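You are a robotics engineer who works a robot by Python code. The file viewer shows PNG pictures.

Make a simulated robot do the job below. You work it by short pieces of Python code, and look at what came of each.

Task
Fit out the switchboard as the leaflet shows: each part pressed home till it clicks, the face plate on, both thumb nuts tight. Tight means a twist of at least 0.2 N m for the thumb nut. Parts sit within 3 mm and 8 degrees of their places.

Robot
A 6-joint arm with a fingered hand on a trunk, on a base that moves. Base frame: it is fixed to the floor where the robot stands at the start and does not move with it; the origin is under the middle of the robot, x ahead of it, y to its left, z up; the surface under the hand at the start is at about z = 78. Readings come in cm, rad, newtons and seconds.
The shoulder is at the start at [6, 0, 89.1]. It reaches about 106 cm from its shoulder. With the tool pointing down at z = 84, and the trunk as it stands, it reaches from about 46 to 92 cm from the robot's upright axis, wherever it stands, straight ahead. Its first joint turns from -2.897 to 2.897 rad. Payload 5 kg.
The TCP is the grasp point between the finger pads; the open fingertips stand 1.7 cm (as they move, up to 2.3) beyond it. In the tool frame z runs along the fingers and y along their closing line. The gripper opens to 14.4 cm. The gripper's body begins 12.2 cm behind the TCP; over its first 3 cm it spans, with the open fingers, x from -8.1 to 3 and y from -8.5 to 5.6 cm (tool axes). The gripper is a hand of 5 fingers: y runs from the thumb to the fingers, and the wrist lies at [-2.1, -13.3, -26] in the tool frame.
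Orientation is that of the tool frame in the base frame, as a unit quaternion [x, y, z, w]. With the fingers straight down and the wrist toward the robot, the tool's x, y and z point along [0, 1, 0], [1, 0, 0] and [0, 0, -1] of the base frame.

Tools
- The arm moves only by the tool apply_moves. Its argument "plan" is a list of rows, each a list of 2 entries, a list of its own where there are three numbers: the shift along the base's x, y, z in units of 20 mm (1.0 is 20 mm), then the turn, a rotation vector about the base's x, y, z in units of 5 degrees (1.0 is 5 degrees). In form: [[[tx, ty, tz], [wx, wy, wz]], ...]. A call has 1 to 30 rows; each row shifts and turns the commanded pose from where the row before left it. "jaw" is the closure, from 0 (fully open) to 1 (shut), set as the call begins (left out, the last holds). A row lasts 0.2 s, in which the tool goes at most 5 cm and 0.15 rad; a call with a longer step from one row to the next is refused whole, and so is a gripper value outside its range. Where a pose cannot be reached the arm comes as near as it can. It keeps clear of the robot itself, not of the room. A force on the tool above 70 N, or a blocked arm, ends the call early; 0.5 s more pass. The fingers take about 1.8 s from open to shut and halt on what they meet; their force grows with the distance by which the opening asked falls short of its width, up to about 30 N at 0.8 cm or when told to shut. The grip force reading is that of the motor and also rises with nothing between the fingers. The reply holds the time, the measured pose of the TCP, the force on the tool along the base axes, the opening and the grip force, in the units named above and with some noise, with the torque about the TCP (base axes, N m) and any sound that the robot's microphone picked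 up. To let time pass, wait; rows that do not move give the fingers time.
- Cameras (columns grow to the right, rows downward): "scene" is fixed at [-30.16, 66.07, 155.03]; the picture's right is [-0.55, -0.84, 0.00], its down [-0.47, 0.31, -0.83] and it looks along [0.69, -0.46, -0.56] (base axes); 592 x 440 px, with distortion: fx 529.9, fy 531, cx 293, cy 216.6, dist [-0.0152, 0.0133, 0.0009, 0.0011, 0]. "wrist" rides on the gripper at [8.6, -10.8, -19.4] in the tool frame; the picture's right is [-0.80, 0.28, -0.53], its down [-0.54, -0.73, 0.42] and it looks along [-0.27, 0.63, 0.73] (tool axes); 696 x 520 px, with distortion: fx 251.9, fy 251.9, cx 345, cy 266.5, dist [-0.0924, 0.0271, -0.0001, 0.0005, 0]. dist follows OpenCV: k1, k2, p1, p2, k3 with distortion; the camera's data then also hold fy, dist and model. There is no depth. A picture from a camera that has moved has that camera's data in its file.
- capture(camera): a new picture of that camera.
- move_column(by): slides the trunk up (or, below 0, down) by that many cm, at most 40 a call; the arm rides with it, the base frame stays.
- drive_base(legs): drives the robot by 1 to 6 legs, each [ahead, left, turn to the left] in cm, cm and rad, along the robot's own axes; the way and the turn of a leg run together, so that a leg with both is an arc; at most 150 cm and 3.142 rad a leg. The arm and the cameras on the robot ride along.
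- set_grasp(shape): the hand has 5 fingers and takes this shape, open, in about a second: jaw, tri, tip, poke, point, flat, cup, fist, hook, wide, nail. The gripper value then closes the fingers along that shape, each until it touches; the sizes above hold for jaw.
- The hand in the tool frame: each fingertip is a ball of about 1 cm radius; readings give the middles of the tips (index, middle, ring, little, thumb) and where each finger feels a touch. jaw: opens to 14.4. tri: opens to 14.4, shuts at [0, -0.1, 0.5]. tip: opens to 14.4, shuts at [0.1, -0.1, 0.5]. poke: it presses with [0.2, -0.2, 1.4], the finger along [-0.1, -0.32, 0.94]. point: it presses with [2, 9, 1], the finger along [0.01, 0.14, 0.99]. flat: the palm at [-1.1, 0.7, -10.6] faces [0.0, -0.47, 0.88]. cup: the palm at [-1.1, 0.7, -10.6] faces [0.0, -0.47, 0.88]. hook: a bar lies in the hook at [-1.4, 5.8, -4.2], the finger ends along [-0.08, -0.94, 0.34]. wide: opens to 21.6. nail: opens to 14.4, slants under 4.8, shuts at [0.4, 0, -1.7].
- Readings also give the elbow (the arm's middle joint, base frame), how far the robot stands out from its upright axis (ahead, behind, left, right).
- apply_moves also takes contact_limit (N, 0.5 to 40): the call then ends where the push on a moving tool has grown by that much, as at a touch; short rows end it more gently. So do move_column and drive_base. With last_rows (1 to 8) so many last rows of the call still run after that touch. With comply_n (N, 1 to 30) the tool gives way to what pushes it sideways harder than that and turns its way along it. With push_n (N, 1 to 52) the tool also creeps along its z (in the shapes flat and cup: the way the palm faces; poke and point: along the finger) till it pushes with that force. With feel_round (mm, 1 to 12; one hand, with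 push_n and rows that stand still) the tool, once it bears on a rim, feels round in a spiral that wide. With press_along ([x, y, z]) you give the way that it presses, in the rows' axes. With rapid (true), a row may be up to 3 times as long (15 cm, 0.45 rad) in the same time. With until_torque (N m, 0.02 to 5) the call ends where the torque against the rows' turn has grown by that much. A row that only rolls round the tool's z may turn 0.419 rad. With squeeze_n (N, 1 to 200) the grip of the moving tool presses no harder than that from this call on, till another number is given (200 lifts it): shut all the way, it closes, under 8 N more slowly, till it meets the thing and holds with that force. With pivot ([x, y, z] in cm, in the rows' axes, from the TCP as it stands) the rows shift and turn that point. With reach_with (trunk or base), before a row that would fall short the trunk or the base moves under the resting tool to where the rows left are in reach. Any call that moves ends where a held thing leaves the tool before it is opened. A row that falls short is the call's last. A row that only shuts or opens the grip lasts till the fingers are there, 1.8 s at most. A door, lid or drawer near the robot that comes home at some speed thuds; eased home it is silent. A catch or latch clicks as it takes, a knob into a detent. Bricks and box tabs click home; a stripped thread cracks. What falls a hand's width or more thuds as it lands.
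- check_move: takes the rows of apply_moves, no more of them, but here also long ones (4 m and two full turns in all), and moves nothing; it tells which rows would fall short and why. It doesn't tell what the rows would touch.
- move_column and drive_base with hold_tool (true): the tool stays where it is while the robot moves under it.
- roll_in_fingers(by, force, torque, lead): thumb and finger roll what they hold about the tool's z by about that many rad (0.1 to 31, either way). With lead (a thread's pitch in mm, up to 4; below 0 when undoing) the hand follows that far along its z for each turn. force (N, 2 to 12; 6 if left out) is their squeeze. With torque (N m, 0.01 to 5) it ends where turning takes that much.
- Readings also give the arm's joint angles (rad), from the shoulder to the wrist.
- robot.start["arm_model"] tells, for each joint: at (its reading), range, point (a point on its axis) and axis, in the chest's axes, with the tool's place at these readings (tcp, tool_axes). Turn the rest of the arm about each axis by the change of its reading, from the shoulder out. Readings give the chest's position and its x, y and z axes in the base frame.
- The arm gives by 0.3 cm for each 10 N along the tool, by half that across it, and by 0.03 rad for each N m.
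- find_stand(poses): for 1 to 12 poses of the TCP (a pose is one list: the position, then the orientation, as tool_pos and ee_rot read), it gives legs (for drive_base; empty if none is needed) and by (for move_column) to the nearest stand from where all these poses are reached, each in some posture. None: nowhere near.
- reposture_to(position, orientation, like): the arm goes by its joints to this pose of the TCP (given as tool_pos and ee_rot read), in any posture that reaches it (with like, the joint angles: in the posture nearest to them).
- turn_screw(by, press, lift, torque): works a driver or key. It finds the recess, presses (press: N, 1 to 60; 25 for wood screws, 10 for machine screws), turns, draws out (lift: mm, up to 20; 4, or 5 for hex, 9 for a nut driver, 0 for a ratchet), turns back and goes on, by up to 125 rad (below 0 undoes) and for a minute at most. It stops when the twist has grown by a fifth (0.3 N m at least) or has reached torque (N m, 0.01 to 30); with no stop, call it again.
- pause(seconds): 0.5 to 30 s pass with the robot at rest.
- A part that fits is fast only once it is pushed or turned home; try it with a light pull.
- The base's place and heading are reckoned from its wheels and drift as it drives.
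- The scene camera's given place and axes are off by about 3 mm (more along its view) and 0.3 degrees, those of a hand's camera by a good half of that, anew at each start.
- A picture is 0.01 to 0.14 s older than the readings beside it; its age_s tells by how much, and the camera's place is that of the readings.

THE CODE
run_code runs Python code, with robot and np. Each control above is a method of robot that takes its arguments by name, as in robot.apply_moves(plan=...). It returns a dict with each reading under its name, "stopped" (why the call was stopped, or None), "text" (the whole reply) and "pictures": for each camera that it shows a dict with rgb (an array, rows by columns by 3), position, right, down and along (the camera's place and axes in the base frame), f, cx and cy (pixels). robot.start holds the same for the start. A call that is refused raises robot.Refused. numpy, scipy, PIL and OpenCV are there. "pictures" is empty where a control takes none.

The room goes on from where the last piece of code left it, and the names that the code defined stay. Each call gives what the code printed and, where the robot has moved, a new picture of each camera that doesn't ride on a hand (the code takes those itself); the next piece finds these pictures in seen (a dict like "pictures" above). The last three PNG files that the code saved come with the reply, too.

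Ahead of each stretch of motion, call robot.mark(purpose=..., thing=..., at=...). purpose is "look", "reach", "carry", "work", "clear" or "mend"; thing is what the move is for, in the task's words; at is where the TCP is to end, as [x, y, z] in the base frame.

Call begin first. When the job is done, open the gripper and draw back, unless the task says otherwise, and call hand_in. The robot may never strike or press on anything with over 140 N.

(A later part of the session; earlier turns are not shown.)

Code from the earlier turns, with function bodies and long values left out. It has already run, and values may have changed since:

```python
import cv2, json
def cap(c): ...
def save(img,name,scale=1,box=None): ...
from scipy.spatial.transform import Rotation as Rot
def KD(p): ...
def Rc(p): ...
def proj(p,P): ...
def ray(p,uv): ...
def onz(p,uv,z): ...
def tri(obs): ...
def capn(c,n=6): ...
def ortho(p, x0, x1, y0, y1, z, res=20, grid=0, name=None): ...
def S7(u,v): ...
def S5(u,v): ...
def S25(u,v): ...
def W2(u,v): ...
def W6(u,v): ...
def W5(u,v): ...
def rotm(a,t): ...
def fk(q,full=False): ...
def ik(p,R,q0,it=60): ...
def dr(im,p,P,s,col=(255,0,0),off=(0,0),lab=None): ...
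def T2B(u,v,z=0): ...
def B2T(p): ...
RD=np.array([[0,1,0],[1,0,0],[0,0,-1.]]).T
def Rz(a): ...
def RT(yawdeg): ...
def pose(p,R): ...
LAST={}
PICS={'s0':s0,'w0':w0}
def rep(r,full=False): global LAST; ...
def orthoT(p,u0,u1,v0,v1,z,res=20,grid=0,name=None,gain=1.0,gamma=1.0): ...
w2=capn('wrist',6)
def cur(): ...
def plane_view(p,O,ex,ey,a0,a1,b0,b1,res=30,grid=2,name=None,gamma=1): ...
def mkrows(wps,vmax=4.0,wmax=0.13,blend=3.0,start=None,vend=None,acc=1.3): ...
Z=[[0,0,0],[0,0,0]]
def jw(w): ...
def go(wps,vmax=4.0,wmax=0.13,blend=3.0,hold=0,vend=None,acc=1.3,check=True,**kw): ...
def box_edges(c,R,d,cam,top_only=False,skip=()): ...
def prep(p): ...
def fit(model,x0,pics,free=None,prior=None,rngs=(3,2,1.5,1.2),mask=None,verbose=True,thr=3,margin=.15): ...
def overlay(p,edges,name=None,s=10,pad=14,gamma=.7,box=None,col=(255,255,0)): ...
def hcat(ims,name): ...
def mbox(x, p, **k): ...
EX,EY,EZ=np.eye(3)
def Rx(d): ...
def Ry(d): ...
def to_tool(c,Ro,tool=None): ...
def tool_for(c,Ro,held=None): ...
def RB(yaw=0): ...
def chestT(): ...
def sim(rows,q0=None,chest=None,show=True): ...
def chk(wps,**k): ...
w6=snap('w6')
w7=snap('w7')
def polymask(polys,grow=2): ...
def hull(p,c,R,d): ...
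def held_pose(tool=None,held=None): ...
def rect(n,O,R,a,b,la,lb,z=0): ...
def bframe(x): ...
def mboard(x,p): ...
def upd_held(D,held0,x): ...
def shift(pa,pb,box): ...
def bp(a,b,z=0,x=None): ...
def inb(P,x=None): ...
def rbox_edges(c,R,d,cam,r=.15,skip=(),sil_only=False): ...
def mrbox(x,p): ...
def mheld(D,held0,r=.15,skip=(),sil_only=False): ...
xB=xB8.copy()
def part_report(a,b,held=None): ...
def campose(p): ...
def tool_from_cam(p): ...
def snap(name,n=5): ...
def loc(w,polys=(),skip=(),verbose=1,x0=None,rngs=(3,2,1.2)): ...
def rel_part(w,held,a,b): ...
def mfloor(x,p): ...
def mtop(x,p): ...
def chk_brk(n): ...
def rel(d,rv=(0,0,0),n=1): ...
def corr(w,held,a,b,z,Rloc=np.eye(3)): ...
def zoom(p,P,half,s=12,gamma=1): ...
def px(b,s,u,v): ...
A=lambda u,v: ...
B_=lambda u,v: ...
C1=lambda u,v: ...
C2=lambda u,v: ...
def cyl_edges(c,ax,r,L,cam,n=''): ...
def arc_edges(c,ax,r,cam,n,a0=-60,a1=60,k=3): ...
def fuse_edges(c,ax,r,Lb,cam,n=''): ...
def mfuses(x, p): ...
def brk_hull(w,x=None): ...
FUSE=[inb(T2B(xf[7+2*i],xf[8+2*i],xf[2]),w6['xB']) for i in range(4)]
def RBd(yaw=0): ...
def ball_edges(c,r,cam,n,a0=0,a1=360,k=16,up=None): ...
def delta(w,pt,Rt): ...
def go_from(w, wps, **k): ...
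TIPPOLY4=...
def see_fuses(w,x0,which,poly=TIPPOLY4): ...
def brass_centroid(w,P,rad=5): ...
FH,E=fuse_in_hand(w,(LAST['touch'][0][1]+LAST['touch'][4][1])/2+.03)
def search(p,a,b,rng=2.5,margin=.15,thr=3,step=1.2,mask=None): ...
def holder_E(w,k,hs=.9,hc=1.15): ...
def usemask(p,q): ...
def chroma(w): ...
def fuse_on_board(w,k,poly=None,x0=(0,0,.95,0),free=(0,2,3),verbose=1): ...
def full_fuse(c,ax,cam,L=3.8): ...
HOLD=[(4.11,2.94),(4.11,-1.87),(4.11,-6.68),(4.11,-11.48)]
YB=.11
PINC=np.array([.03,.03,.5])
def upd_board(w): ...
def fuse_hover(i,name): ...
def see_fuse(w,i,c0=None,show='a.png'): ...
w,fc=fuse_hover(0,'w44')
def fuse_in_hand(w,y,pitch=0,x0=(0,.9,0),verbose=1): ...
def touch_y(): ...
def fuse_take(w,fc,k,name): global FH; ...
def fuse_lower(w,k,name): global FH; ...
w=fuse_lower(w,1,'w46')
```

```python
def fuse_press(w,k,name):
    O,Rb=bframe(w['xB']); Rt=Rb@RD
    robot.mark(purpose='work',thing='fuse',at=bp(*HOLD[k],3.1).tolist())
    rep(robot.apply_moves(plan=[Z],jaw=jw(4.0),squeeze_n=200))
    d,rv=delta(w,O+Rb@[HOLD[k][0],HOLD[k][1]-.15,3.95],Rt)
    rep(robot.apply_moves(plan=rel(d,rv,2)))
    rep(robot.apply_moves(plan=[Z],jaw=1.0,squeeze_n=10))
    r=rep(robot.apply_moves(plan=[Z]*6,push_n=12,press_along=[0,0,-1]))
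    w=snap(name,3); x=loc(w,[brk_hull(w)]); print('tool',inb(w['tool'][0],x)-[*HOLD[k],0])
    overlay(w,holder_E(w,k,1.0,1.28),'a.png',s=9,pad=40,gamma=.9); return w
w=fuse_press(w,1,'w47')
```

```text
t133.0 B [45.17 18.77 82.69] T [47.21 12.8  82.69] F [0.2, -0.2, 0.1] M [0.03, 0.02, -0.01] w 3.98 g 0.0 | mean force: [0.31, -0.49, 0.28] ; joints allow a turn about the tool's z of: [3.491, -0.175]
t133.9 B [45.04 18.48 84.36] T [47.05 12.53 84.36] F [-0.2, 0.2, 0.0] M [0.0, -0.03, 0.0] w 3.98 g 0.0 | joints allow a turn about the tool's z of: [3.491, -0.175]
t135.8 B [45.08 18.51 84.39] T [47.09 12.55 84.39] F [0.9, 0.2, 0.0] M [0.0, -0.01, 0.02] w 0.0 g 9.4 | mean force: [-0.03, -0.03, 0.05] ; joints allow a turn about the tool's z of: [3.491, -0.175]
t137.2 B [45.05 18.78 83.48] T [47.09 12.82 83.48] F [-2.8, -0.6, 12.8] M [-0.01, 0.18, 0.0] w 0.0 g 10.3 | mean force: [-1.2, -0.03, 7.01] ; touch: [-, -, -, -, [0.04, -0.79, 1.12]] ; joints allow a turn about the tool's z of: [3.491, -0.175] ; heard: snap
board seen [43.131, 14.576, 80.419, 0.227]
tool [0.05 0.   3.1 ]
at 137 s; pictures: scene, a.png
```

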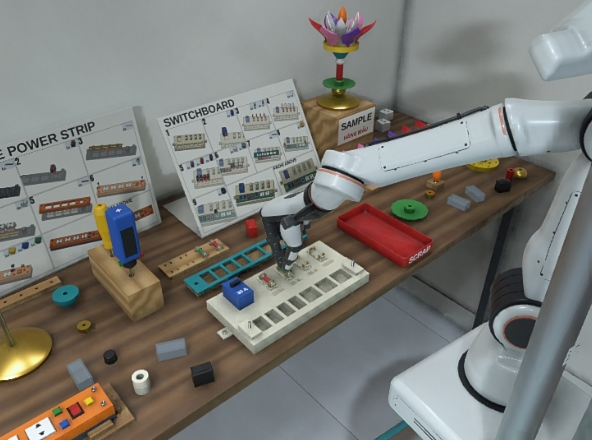

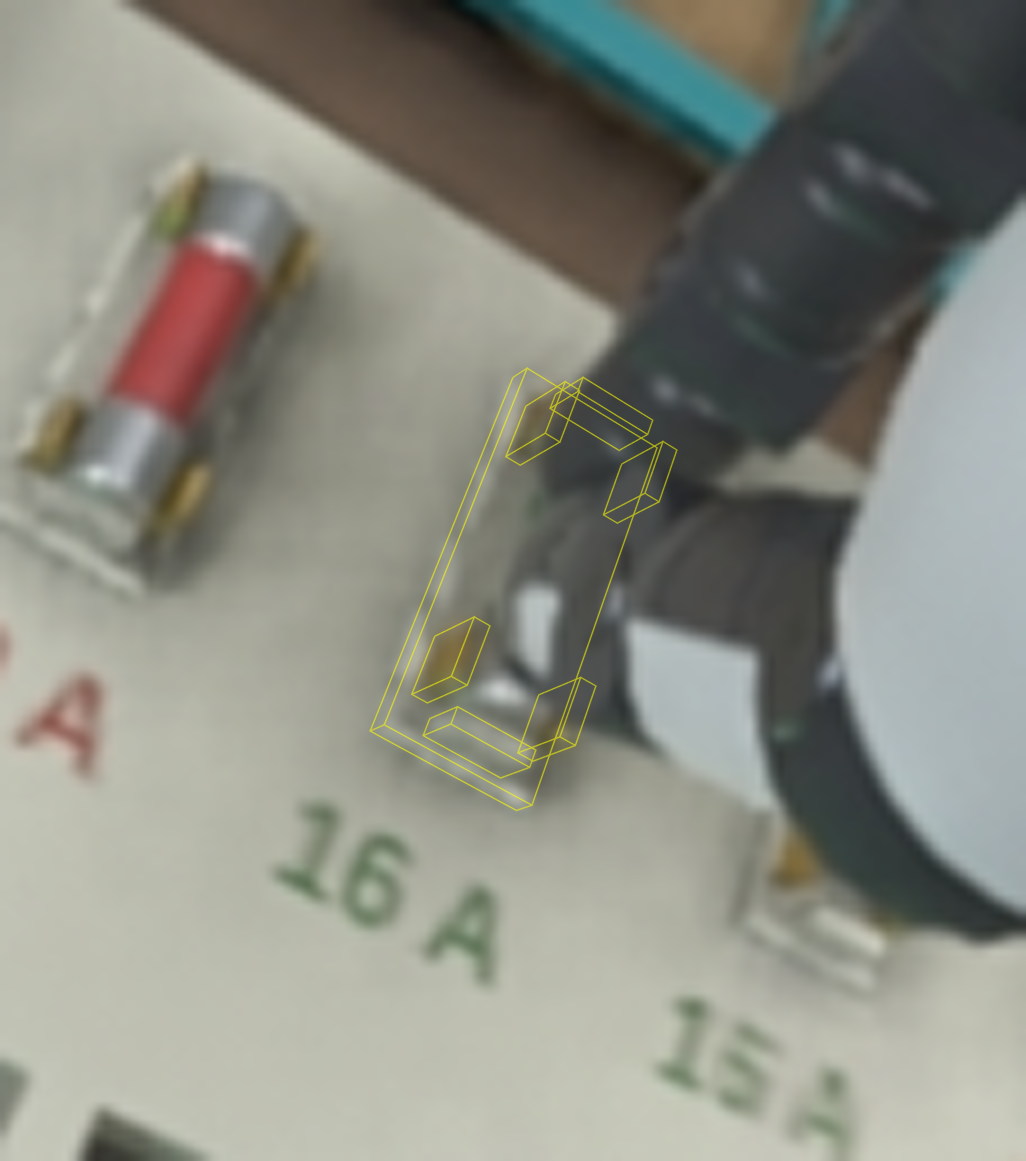

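```python
def go(wps,vmax=4.0,wmax=0.13,blend=3.0,hold=0,vend=None,acc=1.3,**kw):
    p,R=cur(); fz=LAST['wrist_force'][2]
    if fz>3: p=p-[0,0,fz/24]
    rows=mkrows(wps,vmax,wmax,blend,start=(p,R),vend=vend,acc=acc)+[Z]*hold
    assert len(rows)<=30,len(rows)
    c=robot.check_move(plan=rows)
    if 'every row is in reach' not in c['text']: print('CHECK:',c['text']); raise RuntimeError('check')
    return rep(robot.apply_moves(plan=rows,**kw))
print(fuse_on_board(w,0,None,x0=(0,0,.9,0),free=(0,1))[0])
w,fc=fuse_hover(2,'w48')
```

```text
fit [-0.011, 0.014, 0.9, 0.0] rms 0.30 med 0.27 n 32
[-0.01  0.01  0.9   0.  ]
t139.6 B [63.37 29.95 82.54] T [66.7  21.54 82.54] F [-0.9, -0.6, -0.9] M [0.01, -0.03, 0.01] w 4.25 g 0.1 | joints allow a turn about the tool's z of: [1.571, -2.094]
fit [66.357, 21.6] rms 0.19 med 0.13 n 30
fuse in tool [ 0.07 -0.2   3.06]
at 140 s; pictures: scene, a.png
```

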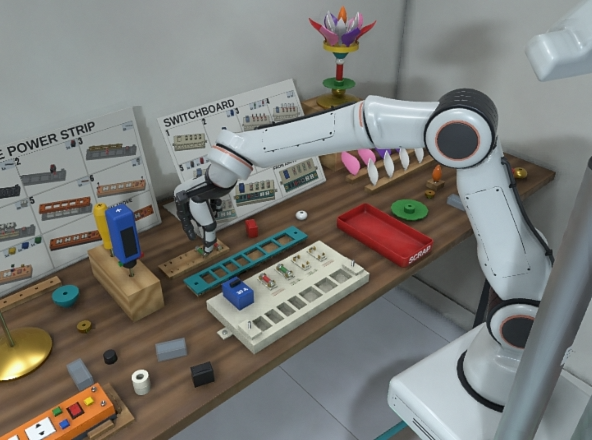

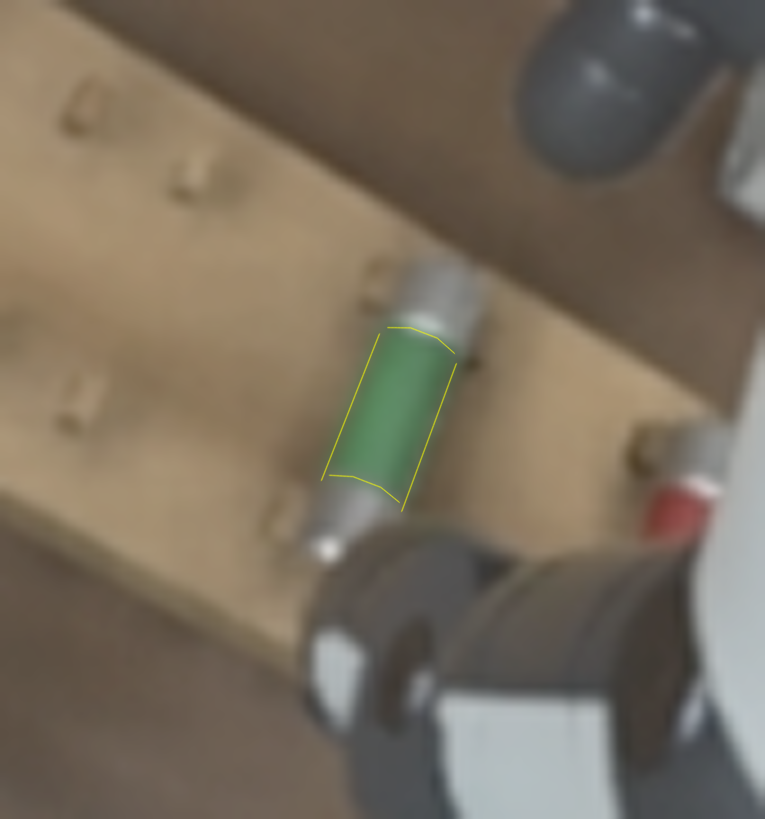

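```python
w=fuse_take(w,fc,2,'w49')
```

```text
t140.8 B [63.06 29.93 80.56] T [66.39 21.56 80.56] F [1.0, 0.2, 0.3] M [-0.02, -0.05, 0.0] w 4.25 g 0.0 | joints allow a turn about the tool's z of: [1.571, -0.349]
t142.1 B [63.07 29.99 80.64] T [66.41 21.62 80.64] F [-0.6, 0.4, -0.7] M [-0.04, 0.01, -0.04] w 3.34 g 7.7 | mean force: [-0.02, 0.01, 0.2] ; touch: [[0.02, 1.79, 0.6], -, -, -, [0.01, -1.95, 0.56]] ; joints allow a turn about the tool's z of: [1.571, -0.349]
t145.0 B [45.84 13.76 83.32] T [47.23  7.74 83.32] F [-0.3, -0.2, 0.1] M [-0.03, 0.01, -0.01] w 3.32 g 8.0 | touch: [[-0.03, 1.82, 0.62], -, -, -, [0.02, -2.0, 0.6]] ; joints allow a turn about the tool's z of: [3.491, 0.0]
board seen [43.035, 14.601, 80.391, 0.113]
fit [0.013, 1.113, 0.468] rms 0.37 med 0.36 n 32
part-target [ 0.13 -0.14  1.89] rot [-0.12 -0.21 -0.35]
at 145 s; pictures: scene, a.png
```

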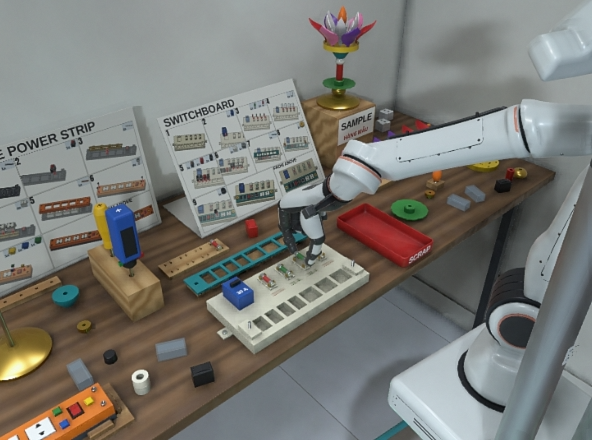

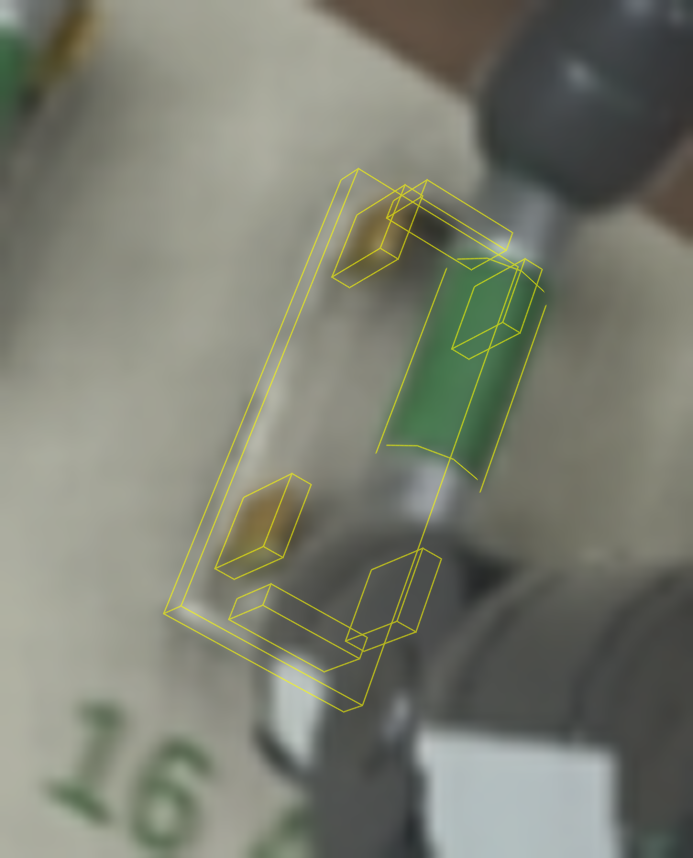

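```python
def fuse_lower(w,k,name):
    global FH
    d,rv=corr(w,FH,HOLD[k][0]-.05,HOLD[k][1],1.85); print(d,rv)
    rep(robot.apply_moves(plan=rel(d,rv,2)+rel([0,0,-1.05],n=5),contact_limit=5))
    w=snap(name,4); loc(w,[brk_hull(w)]); FH,E=fuse_in_hand(w,touch_y()+YB); rel_part(w,FH,*HOLD[k]); print('tool',inb(w['tool'][0],w['xB'])-[*HOLD[k],0])
    xq,E2=fuse_on_board(w,k,None,x0=(0,0,1.3,0)); w['xq']=xq
    overlay(w,E+holder_E(w,k,1.0,1.28),'a.png',s=11,pad=14,gamma=.9); return w
w=fuse_lower(w,2,'w50')
```

```text
[-0.19  0.12 -0.04] [0.09 0.23 0.35]
t147.1 B [45.67 13.96 82.75] T [47.09  7.96 82.75] F [-1.4, 0.0, 0.4] M [0.0, 0.02, 0.0] w 3.23 g 8.5 | touch: [[-0.01, 1.79, 0.64], -, -, -, [0.0, -1.92, 0.64]] ; joints allow a turn about the tool's z of: [3.491, 0.0] ; stopped in row 7: the force on the tool changed by as much as was asked; the commanded pose now lies on the row's line, as far along as the tool got
board seen [43.078, 14.582, 80.372, 0.103]
fit [-0.033, 1.123, -0.138] rms 0.33 med 0.27 n 32
part-target [ 0.01 -0.04  1.21] rot [0.22 0.27 0.19]
tool [-0.03 -0.01  2.33]
fit [-0.03, 0.0, 1.301, 1.55] rms 0.32 med 0.25 n 32
at 147 s; pictures: scene, a.png
```

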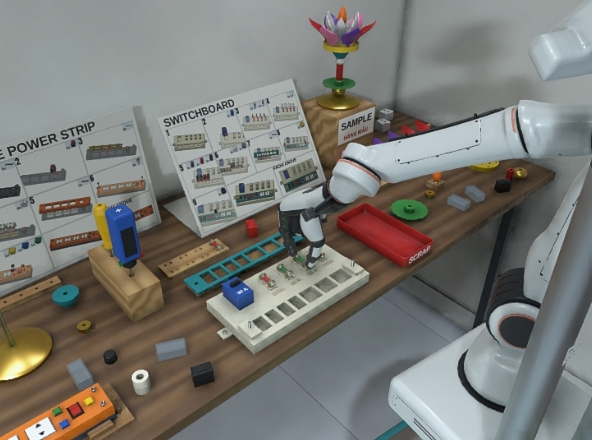

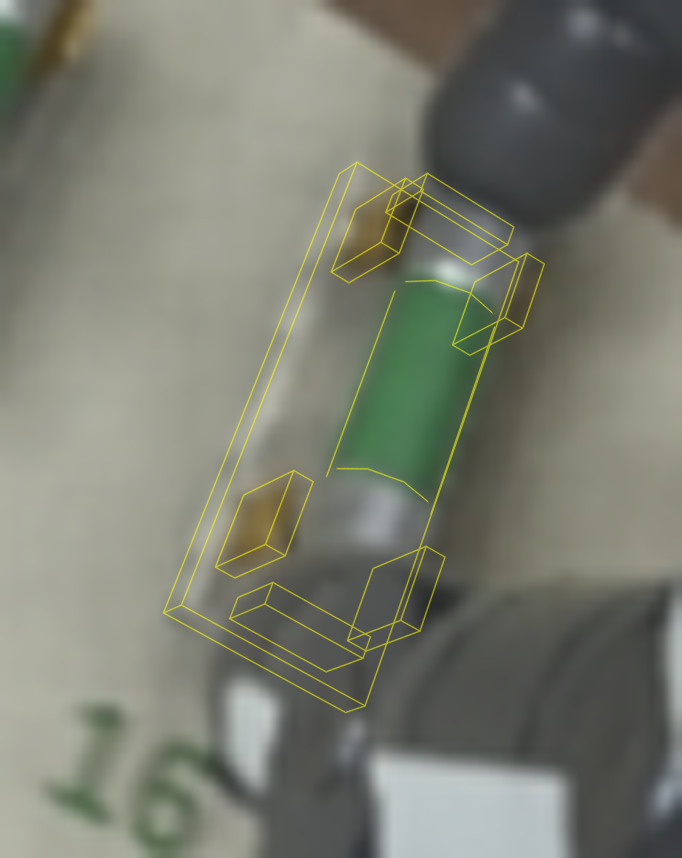

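```python
w=fuse_press(w,2,'w51')
if 'snap' in LAST['text']:
    w,fc=fuse_hover(3,'w52')
```

```text
t148.4 B [45.67 13.95 82.55] T [47.09  7.95 82.55] F [-0.3, 0.1, 0.5] M [-0.01, 0.04, -0.02] w 4.0 g 0.1 | mean force: [-0.17, 0.18, 0.23] ; joints allow a turn about the tool's z of: [3.491, 0.0]
t149.2 B [45.87 13.78 84.15] T [47.26  7.76 84.15] F [0.7, -0.5, -0.7] M [0.0, 0.01, 0.03] w 4.07 g 0.0 | joints allow a turn about the tool's z of: [3.665, 0.0]
t151.2 B [45.87 13.76 84.13] T [47.26  7.74 84.13] F [0.3, 0.1, -0.6] M [0.01, -0.01, 0.01] w 0.0 g 2.5 | mean force: [0.04, 0.26, 0.22] ; joints allow a turn about the tool's z of: [3.665, 0.0]
t152.8 B [45.88 13.93 83.52] T [47.29  7.9  83.52] F [-2.9, 0.7, 12.7] M [0.07, 0.15, -0.04] w 0.0 g 10.2 | mean force: [-1.22, 1.24, 7.47] ; joints allow a turn about the tool's z of: [3.491, 0.0] ; heard: snap
board seen [42.967, 14.729, 80.368, 0.235]
tool [ 0.04 -0.07  3.07]
t155.5 B [63.67 26.01 82.51] T [66.49 17.59 82.51] F [-1.3, 0.5, -0.6] M [-0.03, -0.01, -0.01] w 4.14 g 0.1 | joints allow a turn about the tool's z of: [1.745, -0.175]
fit [66.461, 17.651] rms 0.25 med 0.25 n 32
fuse in tool [0.   0.05 3.09]
at 155 s; pictures: scene, a.png
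```

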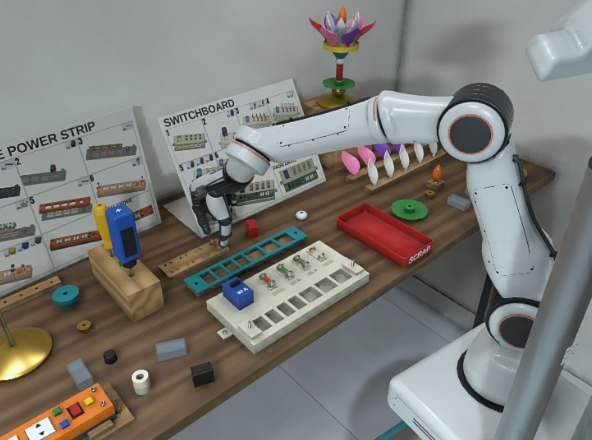

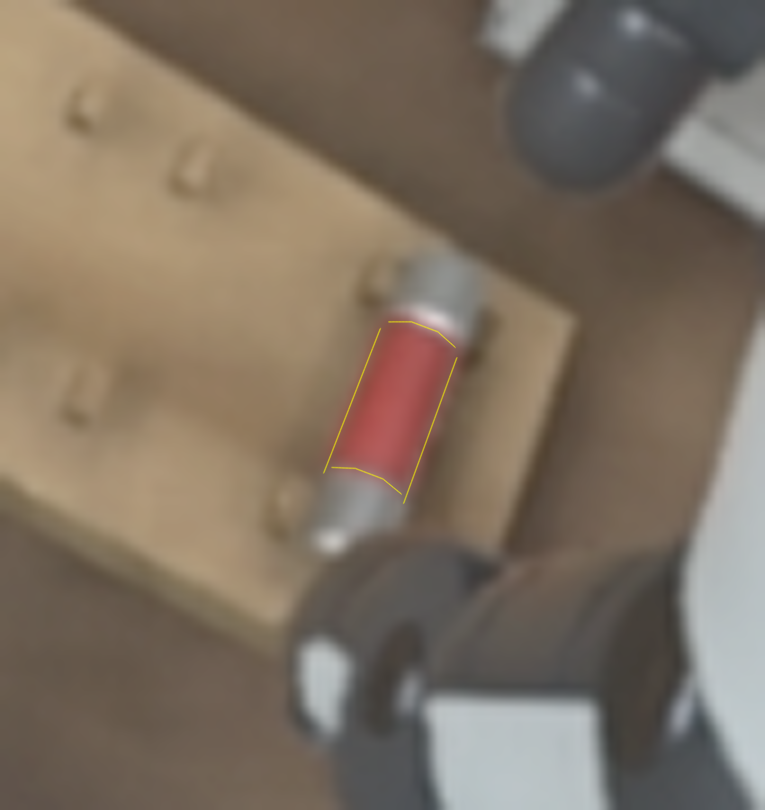

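```python
pt=bp(*HOLD[3],3.3); Rt=RBd(0)
rows=mkrows([(pt+T2B(1,0,2.8),Rt),(pt,Rt),(pt-[0,0,1.2],Rt),(pt+[0,0,5],Rt)]); t=robot.check_move(plan=rows)['text']; print(t.split('\n')[0])
if 'every row' in t: w=fuse_take(w,fc,3,'w53')
```

```text
every row is in reach
t156.6 B [63.7  26.13 80.52] T [66.53 17.71 80.52] F [0.0, 1.1, 0.1] M [-0.02, 0.01, -0.01] w 4.14 g 0.0 | joints allow a turn about the tool's z of: [1.745, -0.175]
t157.9 B [63.69 26.11 80.52] T [66.52 17.69 80.52] F [-0.1, 0.0, 0.4] M [-0.02, -0.01, -0.01] w 3.25 g 7.3 | mean force: [-0.14, 0.26, 0.16] ; touch: [[-0.04, 1.97, 0.6], -, -, -, [-0.04, -1.9, 0.58]] ; joints allow a turn about the tool's z of: [1.745, -0.175]
t161.2 B [46.33  8.89 83.72] T [47.09  2.85 83.72] F [0.1, -0.3, -0.1] M [-0.01, -0.02, 0.04] w 3.24 g 8.4 | touch: [[-0.01, 1.93, 0.61], -, -, -, [0.04, -1.94, 0.59]] ; joints allow a turn about the tool's z of: [3.665, 0.0]
board seen [43.019, 14.586, 80.297, 0.133]
fit [0.004, 1.115, -1.498] rms 0.32 med 0.31 n 32
part-target [-0.03 -0.15  2.08] rot [-0.    0.06  1.66]
at 161 s; pictures: scene, a.png
```

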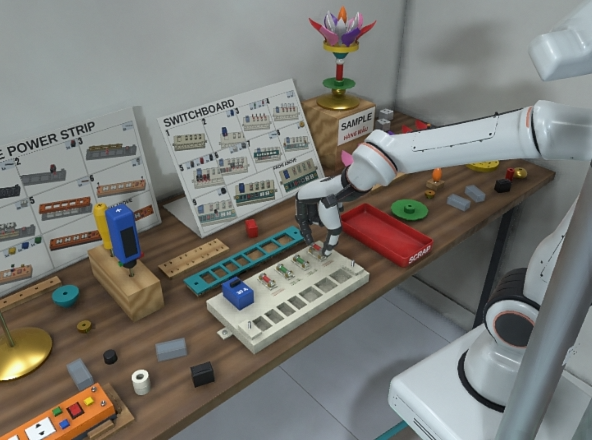

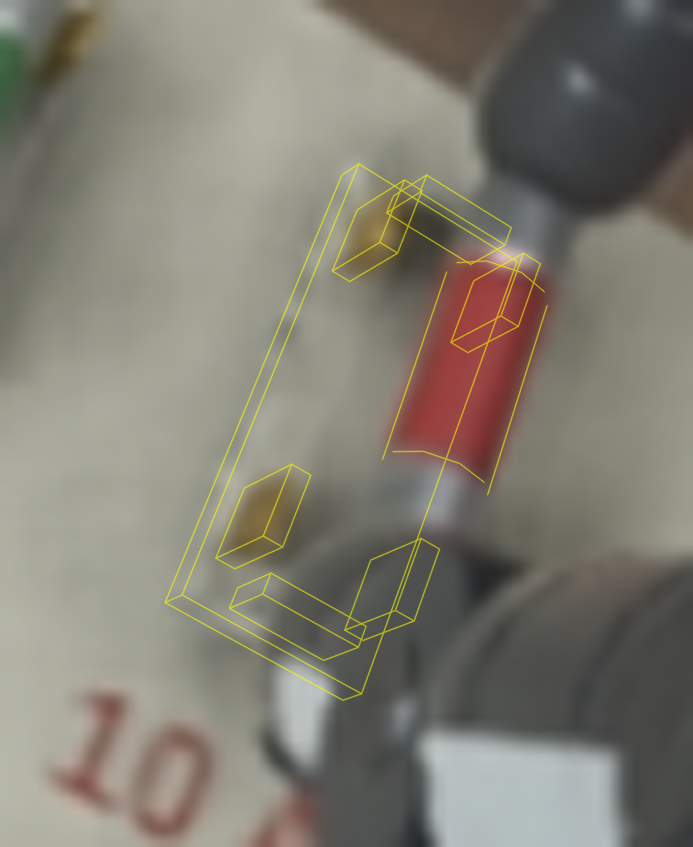

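```python
FH=(np.array([.03,.06,1.06]),Rz(np.radians(-.7))@RD.T)
w=fuse_lower(w,3,'w54')
if abs(w['xq'][0])<.11 and w['xq'][2]<1.42: w=fuse_press(w,3,'w55')
```

```text
[ 0.    0.13 -0.28] [ 0.01 -0.06 -0.86]
t163.3 B [46.5   9.11 82.58] T [47.29  3.05 82.58] F [-0.2, 0.3, 0.0] M [-0.04, -0.01, 0.0] w 3.24 g 8.3 | touch: [[-0.04, 1.89, 0.57], -, -, -, [-0.03, -1.86, 0.62]] ; joints allow a turn about the tool's z of: [3.665, 0.0] ; stopped in row 7: the force on the tool changed by as much as was asked; the commanded pose now lies on the row's line, as far along as the tool got
board seen [43.08, 14.566, 80.466, 0.104]
fit [-0.032, 1.157, -0.902] rms 0.24 med 0.23 n 32
part-target [ 0.14 -0.08  1.13] rot [ 0.27 -0.01  0.26]
tool [ 0.01 -0.05  2.28]
fit [0.051, 0.0, 1.306, 1.427] rms 0.25 med 0.19 n 32
t164.7 B [46.5   9.11 82.56] T [47.29  3.05 82.56] F [-0.1, 0.2, -0.8] M [0.04, 0.04, 0.01] w 3.99 g 0.1 | mean force: [-0.06, 0.08, 0.57] ; joints allow a turn about the tool's z of: [3.665, 0.0]
t165.6 B [46.37  9.05 84.34] T [47.15  3.   84.34] F [-0.7, 0.7, 0.4] M [-0.01, 0.0, 0.0] w 4.02 g 0.1 | joints allow a turn about the tool's z of: [3.665, 0.0]
t167.4 B [46.34  9.07 84.34] T [47.12  3.03 84.34] F [-0.6, 0.1, 0.8] M [0.0, 0.03, 0.0] w 0.01 g 10.3 | mean force: [0.05, -0.1, -0.21] ; joints allow a turn about the tool's z of: [3.665, 0.0]
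t168.8 B [46.49  9.05 83.47] T [47.27  2.99 83.47] F [-0.3, 1.5, 11.2] M [0.01, 0.11, -0.02] w 0.01 g 10.5 | mean force: [-0.68, 0.77, 6.51] ; joints allow a turn about the tool's z of: [3.665, 0.0] ; heard: snap
board seen [42.969, 14.641, 80.341, 0.193]
tool [ 0.02 -0.09  3.12]
at 169 s; pictures: scene, a.png
```

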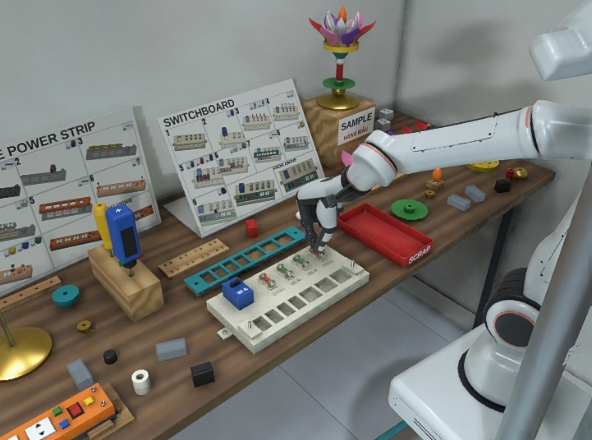

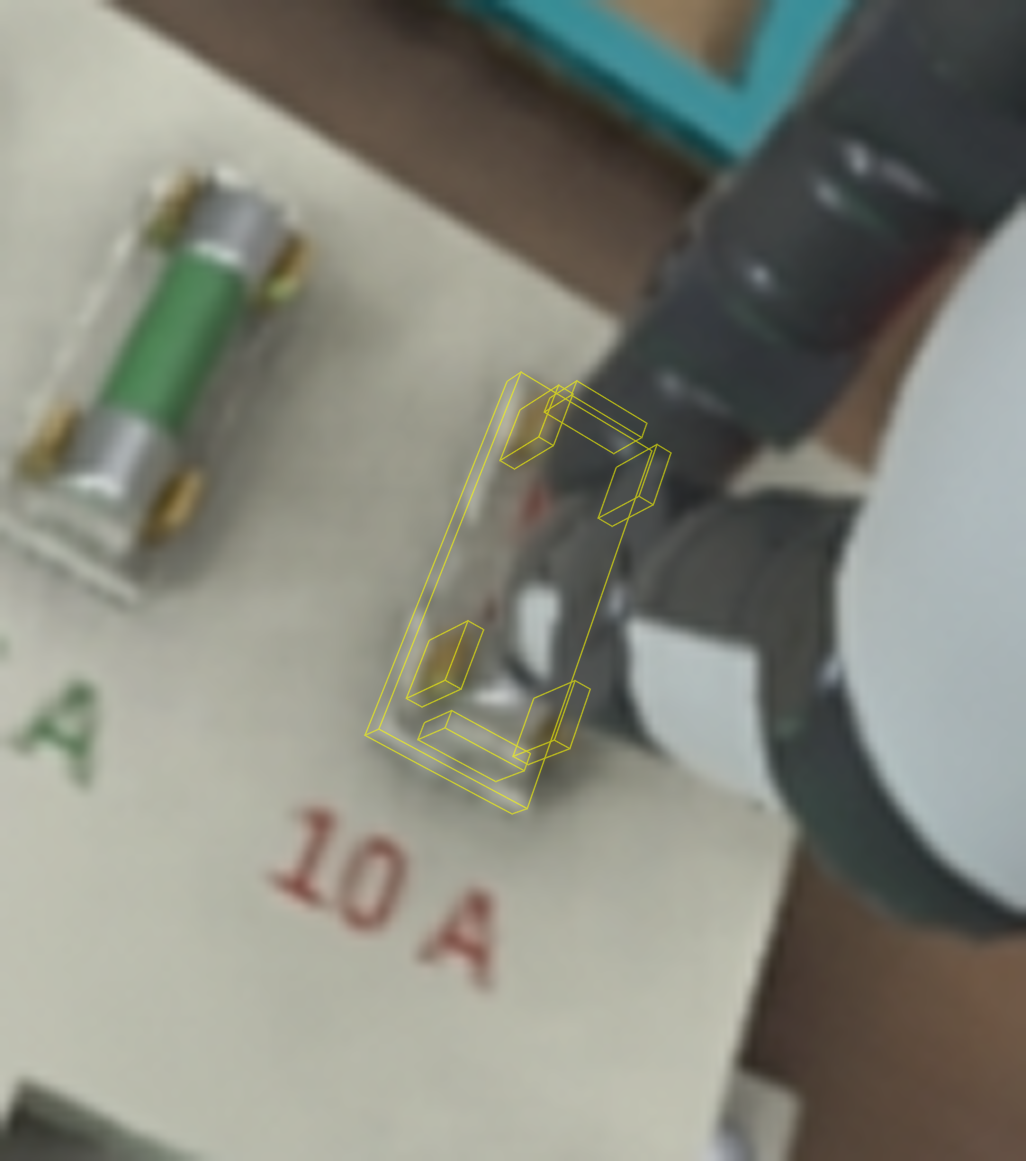

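```python
orthoT(PICS['w21'],30,68,30,68,79.5,28,2,'a.png',gamma=.85)
orthoT(w2,30,60,-75,-32,79.5,28,2,'b.png',gamma=.7)
hcat([zoom(w7,T2B(45,41,79),(42,42),9,.8)[0],zoom(PICS['w22'],T2B(45,41,79),(42,30),9,.8)[0]],'c.png')
```

```text
at 169 s; pictures: a.png, b.png, c.png
```

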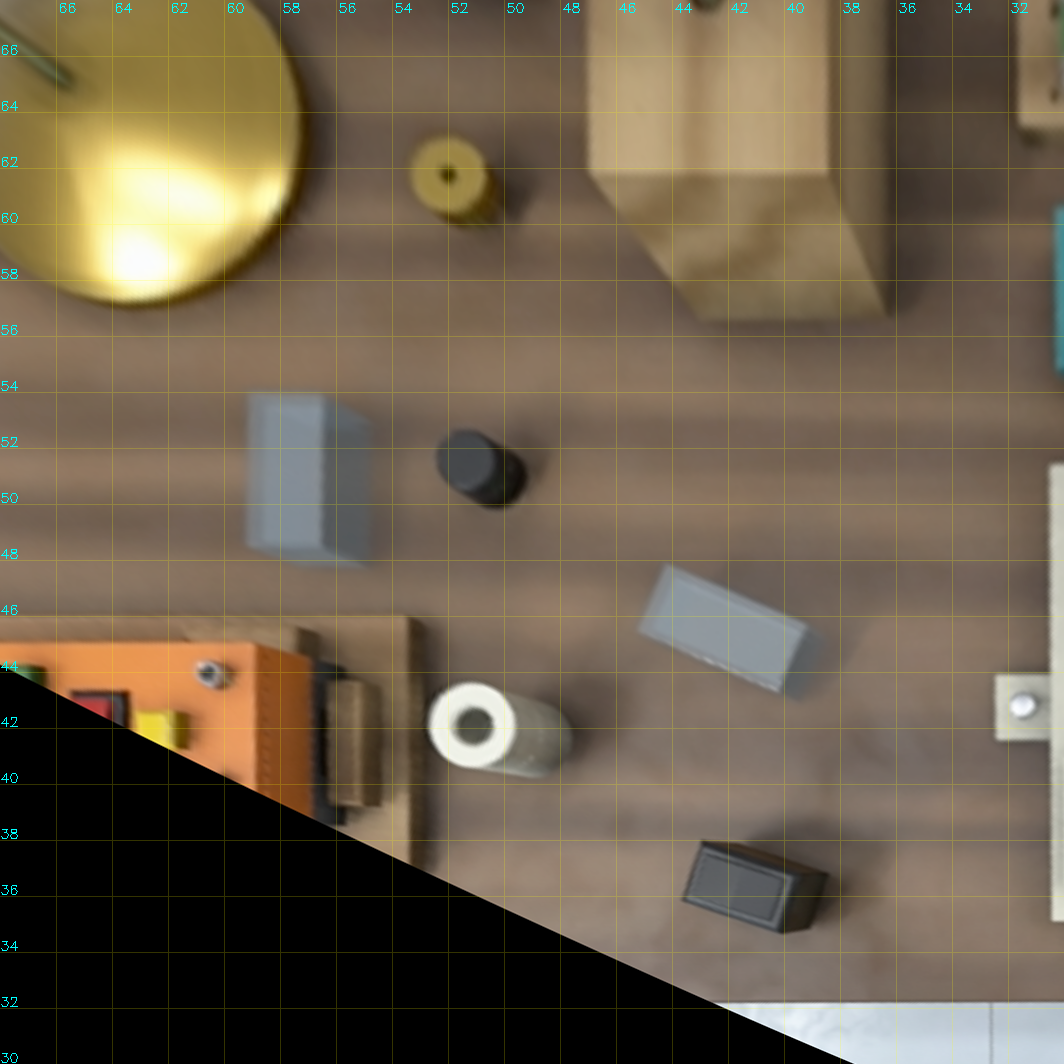

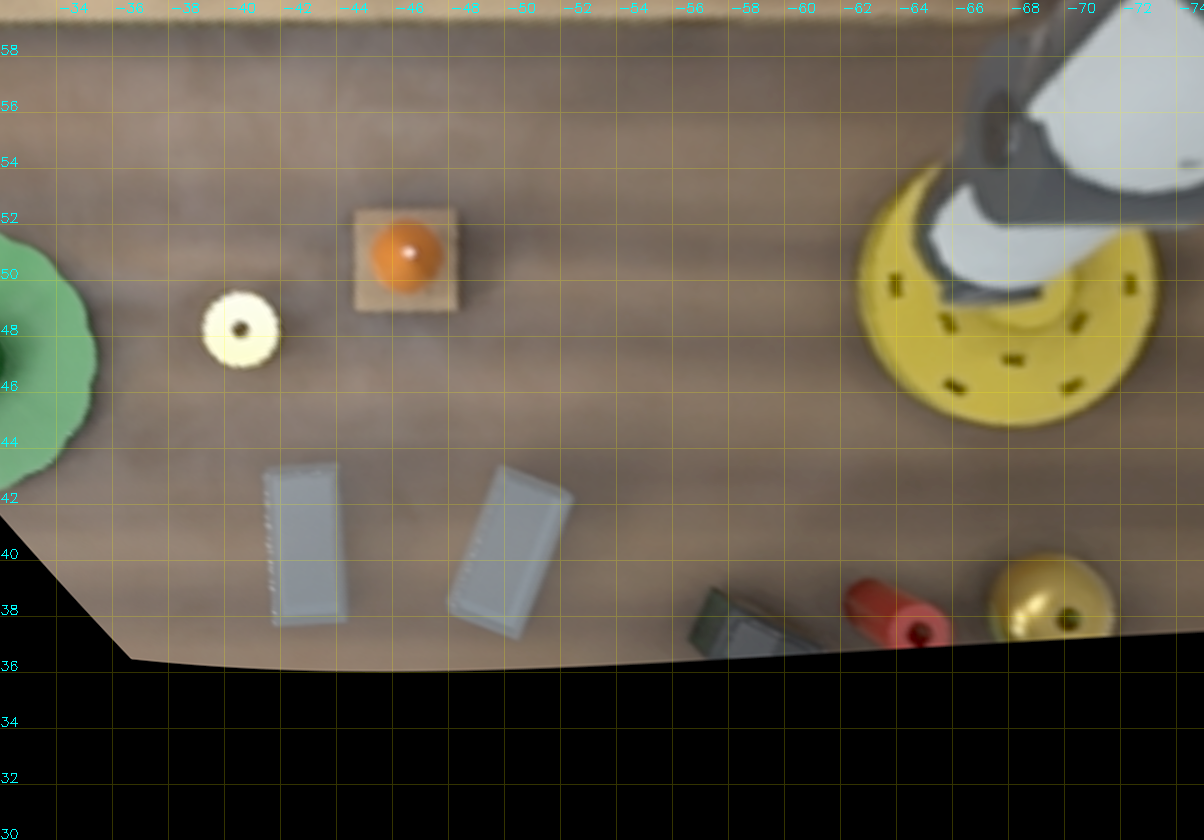

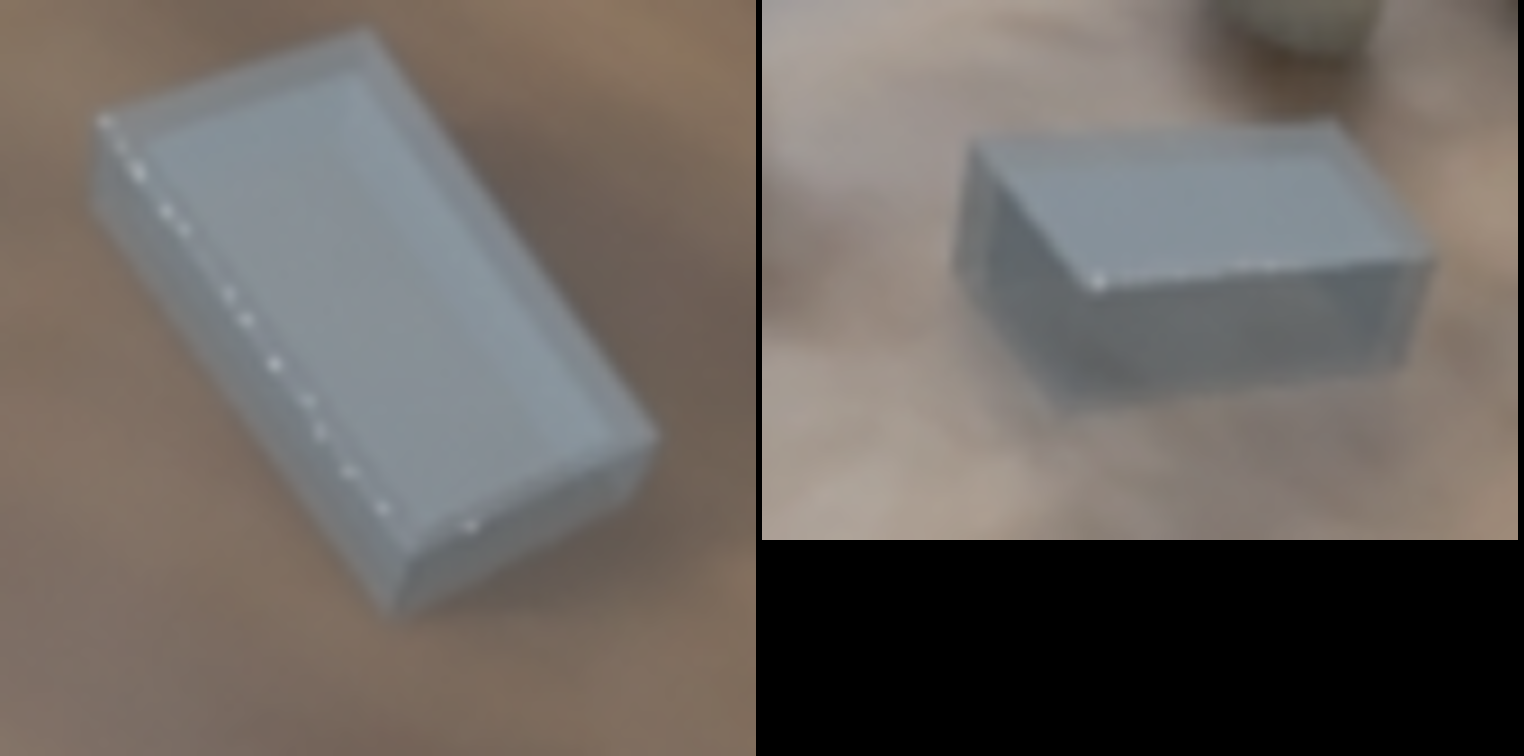

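```python
def clean(w,**k): 
    q={a:b for a,b in w.items() if a not in('mask','rskip')}; q.update(k); return q
w21=PICS['w21']; w21['xB']=np.r_[43.12,14.605,80.321,.109,xB[4:]]
def in_board(x,w): # table-frame box pose seen in w -> board frame (a,b,yaw)
    return np.r_[inb(T2B(x[0],x[1],x[2]),w['xB'])[:2],x[3]-w['xB'][3]]
def from_board(o,z=78.12,x=None):
    x=xB if x is None else x; return np.r_[B2T(bp(o[0],o[1],0,x))[:2],z,o[2]+x[3]]
OBJ={}
c1=fit(mrbox,[45.4,41.6,78.12,66,5.3,2.5,1.8,.04],[clean(w7)],free=[0,1,3,4,5,6],verbose=2,rngs=(5,3,2,1.2)); OBJ['cov1']=in_board(c1,w7)
c1b=fit(mrbox,np.r_[from_board(OBJ['cov1'],x=w21['xB']),c1[4:]],[clean(w21)],free=[0,1,3,4,5,6],verbose=1)
c2=fit(mrbox,np.r_[50.9,57.2,78.12,0,c1[4:]],[clean(w21)],free=[0,1,3,4,5,6],verbose=1,rngs=(5,3,2,1.2)); OBJ['cov2']=in_board(c2,w21)
c3=fit(mrbox,np.r_[40.4,-42.8,78.12,2.5,c1[4:]],[clean(w2)],free=[0,1,3],verbose=1); OBJ['cov3']=in_board(c3,w6)
c4=fit(mrbox,np.r_[40.2,-50.3,78.12,-20,c1[4:]],[clean(w2)],free=[0,1,3],verbose=1); OBJ['cov4']=in_board(c4,w6)
k1=fit(mrbox,[36.4,41.1,78.12,72,3.6,2.2,3.0,.1],[clean(w21)],free=[0,1,3,4,5,6],verbose=1,rngs=(5,3,2,1.2)); OBJ['sw1']=in_board(k1,w21)
k3=fit(mrbox,[65.8,7.1,78.12,-20,3.6,2.2,3.0,.1],[clean(w6)],free=[0,1,3,4,5,6],verbose=1,rngs=(5,3,2,1.2)); OBJ['red']=in_board(k3,w6)
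print(OBJ)
hcat([overlay(w7,mrbox(c1,w7),s=6),overlay(w21,mrbox(c2,w21),s=6),overlay(w2,mrbox(c3,w2)+mrbox(c4,w2),s=5)],'a.png')
hcat([overlay(w21,mrbox(k1,w21),s=9,gamma=.5),overlay(w6,mrbox(k3,w6),s=12)],'b.png')
```

```text
fit [45.498, 41.454, 78.12, 66.546, 5.42, 2.619, 2.035, 0.04] rms 0.17 med 0.08 n 165
{(0, 'x-1b'): (0.09, 17), (0, 'x-1t'): (-0.15, 18), (0, 'y-1t'): (-0.03, 32), (0, 'v-1-1'): (0.0, 4), (0, 'v-1+1'): (0.11, 4), (0, 'y+1b'): (-0.05, 33), (0, 'x+1t'): (-0.02, 18), (0, 'y+1t'): (0.08, 35), (0, 'v+1+1'): (-0.55, 4)}
fit [45.422, 41.906, 78.12, 66.745, 5.368, 2.528, 2.1, 0.04] rms 0.19 med 0.08 n 95
fit [50.93, 57.223, 78.12, -1.335, 5.407, 2.625, 2.045, 0.04] rms 0.18 med 0.09 n 126
fit [40.56, -42.88, 78.12, 3.533, 5.42, 2.619, 2.035, 0.04] rms 0.33 med 0.20 n 108
fit [40.293, -50.189, 78.12, -21.203, 5.42, 2.619, 2.035, 0.04] rms 0.22 med 0.04 n 94
fit [36.372, 40.753, 78.12, 71.521, 3.383, 2.137, 3.521, 0.1] rms 0.23 med 0.10 n 107
fit [66.474, 6.959, 78.12, -22.437, 3.766, 1.998, 2.908, 0.1] rms 0.24 med 0.09 n 56
{'cov1': array([ 2.36, 27.38, 66.29]), 'cov2': array([ 7.89, 42.6 , -1.44]), 'cov3': array([ -2.95, -56.93,   3.28]), 'cov4': array([ -3.25, -64.24, -21.46]), 'sw1': array([-6.7 , 26.16, 71.41]), 'red': array([ 23.19,  -7.21, -22.69])}
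at 169 s; pictures: a.png, b.png
```

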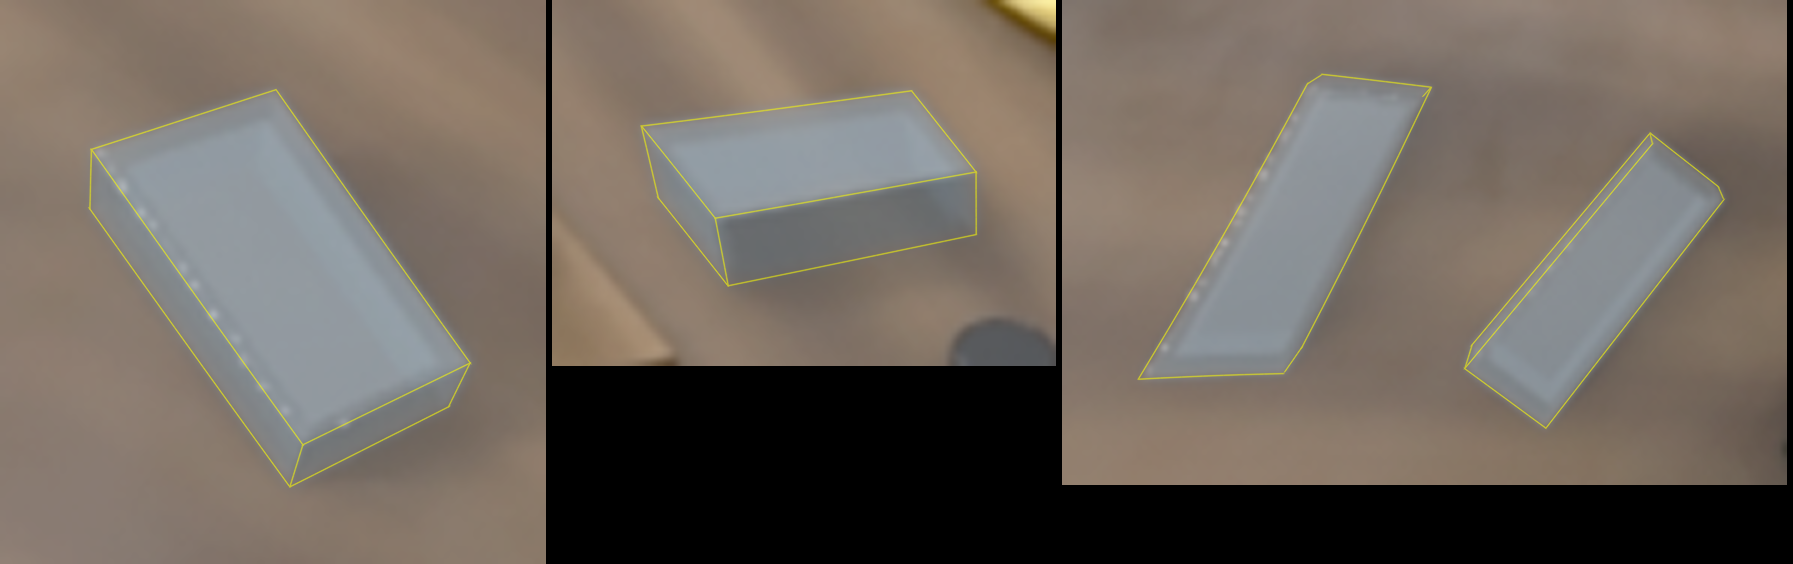

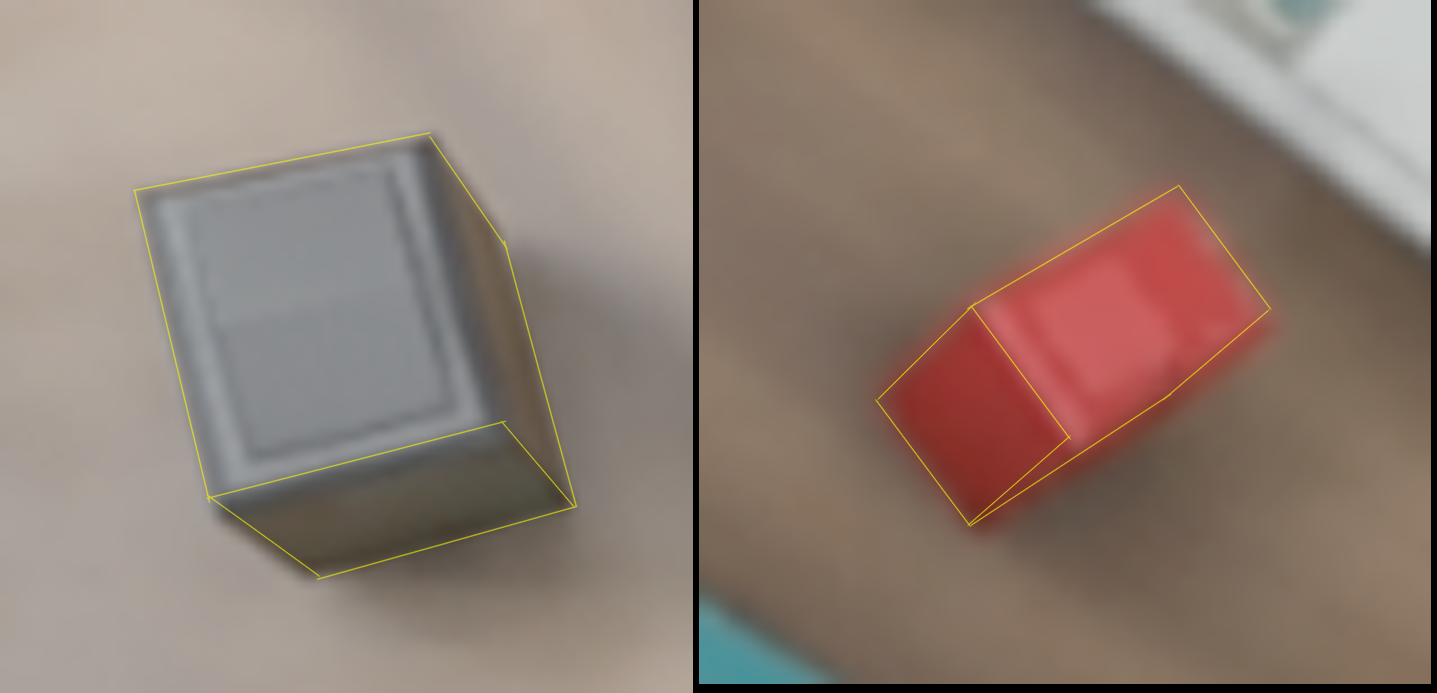

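```python
DC=np.array([5.4,2.6,2.04]); ZT=78.12
xB[:4]=[43.06,14.6,80.34,.15]
def hand_poly(w):
    """hand outline for the present opening"""
    P,R=w['tool']; t=w['tips']; out=[np.array([(815,400),(860,385),(960,405),(1392,590),(1392,1040),(1240,1040),(1210,960),(1080,900),(990,790),(935,700),(790,790),(735,780),(712,700),(725,620),(745,570),(745,460)])/2]
    def cap_(a,b,r1,r2):
        pts=[proj(w,[e[1] for e in ball_edges(P+R@np.array(c),r,w['position'],'b',k=12,up=-w['down'])]) for c,r in((a,r1),(b,r2))]
        return cv2.convexHull(np.vstack(pts).astype(np.float32))[:,0]
    out.append(cap_(t[4],[0,t[4][1]*.55-3.0,-6],1.2,1.6)); out.append(cap_(t[4],t[4]+[0,-.9,-2.2],1.2,1.35))
    return out
def see_box(w,x0,D,r,show='a.png',free=(0,1,3),skip=(),extra=(),rngs=(5,3,2,1.2),gamma=.7):
    q=clean(w,rskip=skip); q['mask']=polymask(hand_poly(w)+list(extra),1)
    x=fit(mrbox,np.r_[x0[:4],D,r],[q],free=free,mask=usemask,rngs=rngs,verbose=2); p,R=w['tool']
    c=T2B(*x[:3]); print('in tool',R.T@(c-p),'yaw err',np.degrees(Rot.from_matrix(R@(RB(x[3])@RD).T).as_rotvec()))
    if show: overlay(w,mrbox(x,q),show,s=9,pad=25,gamma=gamma)
    return x
def hover_box(name,o,h,via,width,pic,Rrel=None,vmax=4.5):
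    x=from_board(o); Rt=RB(x[3])@(RD if Rrel is None else Rrel); pt=T2B(x[0],x[1],ZT+h)-Rt@PINC
    robot.mark(purpose='reach',thing=name,at=(pt-[0,0,3]).tolist())
    go(via+[(pt+[0,0,3],Rt),(pt,Rt)],jaw=jw(width),squeeze_n=200,vmax=vmax,wmax=.14,blend=3.5)
    return snap(pic),x
p,R=cur()
w,x0=hover_box('fuse cover',OBJ['cov1'],4.3,[(p+[0,0,4.5],R),(T2B(47.5,26,89),RT(35))],5.9,'w56')
xc=see_box(w,x0,DC,.04)
```

```text
t172.1 B [39.4  47.52 82.86] T [45.19 42.05 82.86] F [0.8, -0.4, -0.7] M [0.01, -0.01, -0.04] w 5.84 g 0.1 | joints allow a turn about the tool's z of: [0.175, -1.571]
fit [45.313, 41.768, 78.12, 66.548, 5.4, 2.6, 2.04, 0.04] rms 0.20 med 0.08 n 115
{(0, 'x-1b'): (0.31, 8), (0, 'x-1t'): (-0.31, 4), (0, 'y-1t'): (-0.17, 22), (0, 'v-1+1'): (-0.05, 5), (0, 'y+1b'): (0.07, 28), (0, 'x+1t'): (-0.18, 13), (0, 'y+1t'): (0.08, 29), (0, 'v+1+1'): (-0.04, 6)}
in tool [-0.02 -0.1   4.7 ] yaw err [-0.54 -0.27 -0.2 ]
at 172 s; pictures: scene, a.png
```

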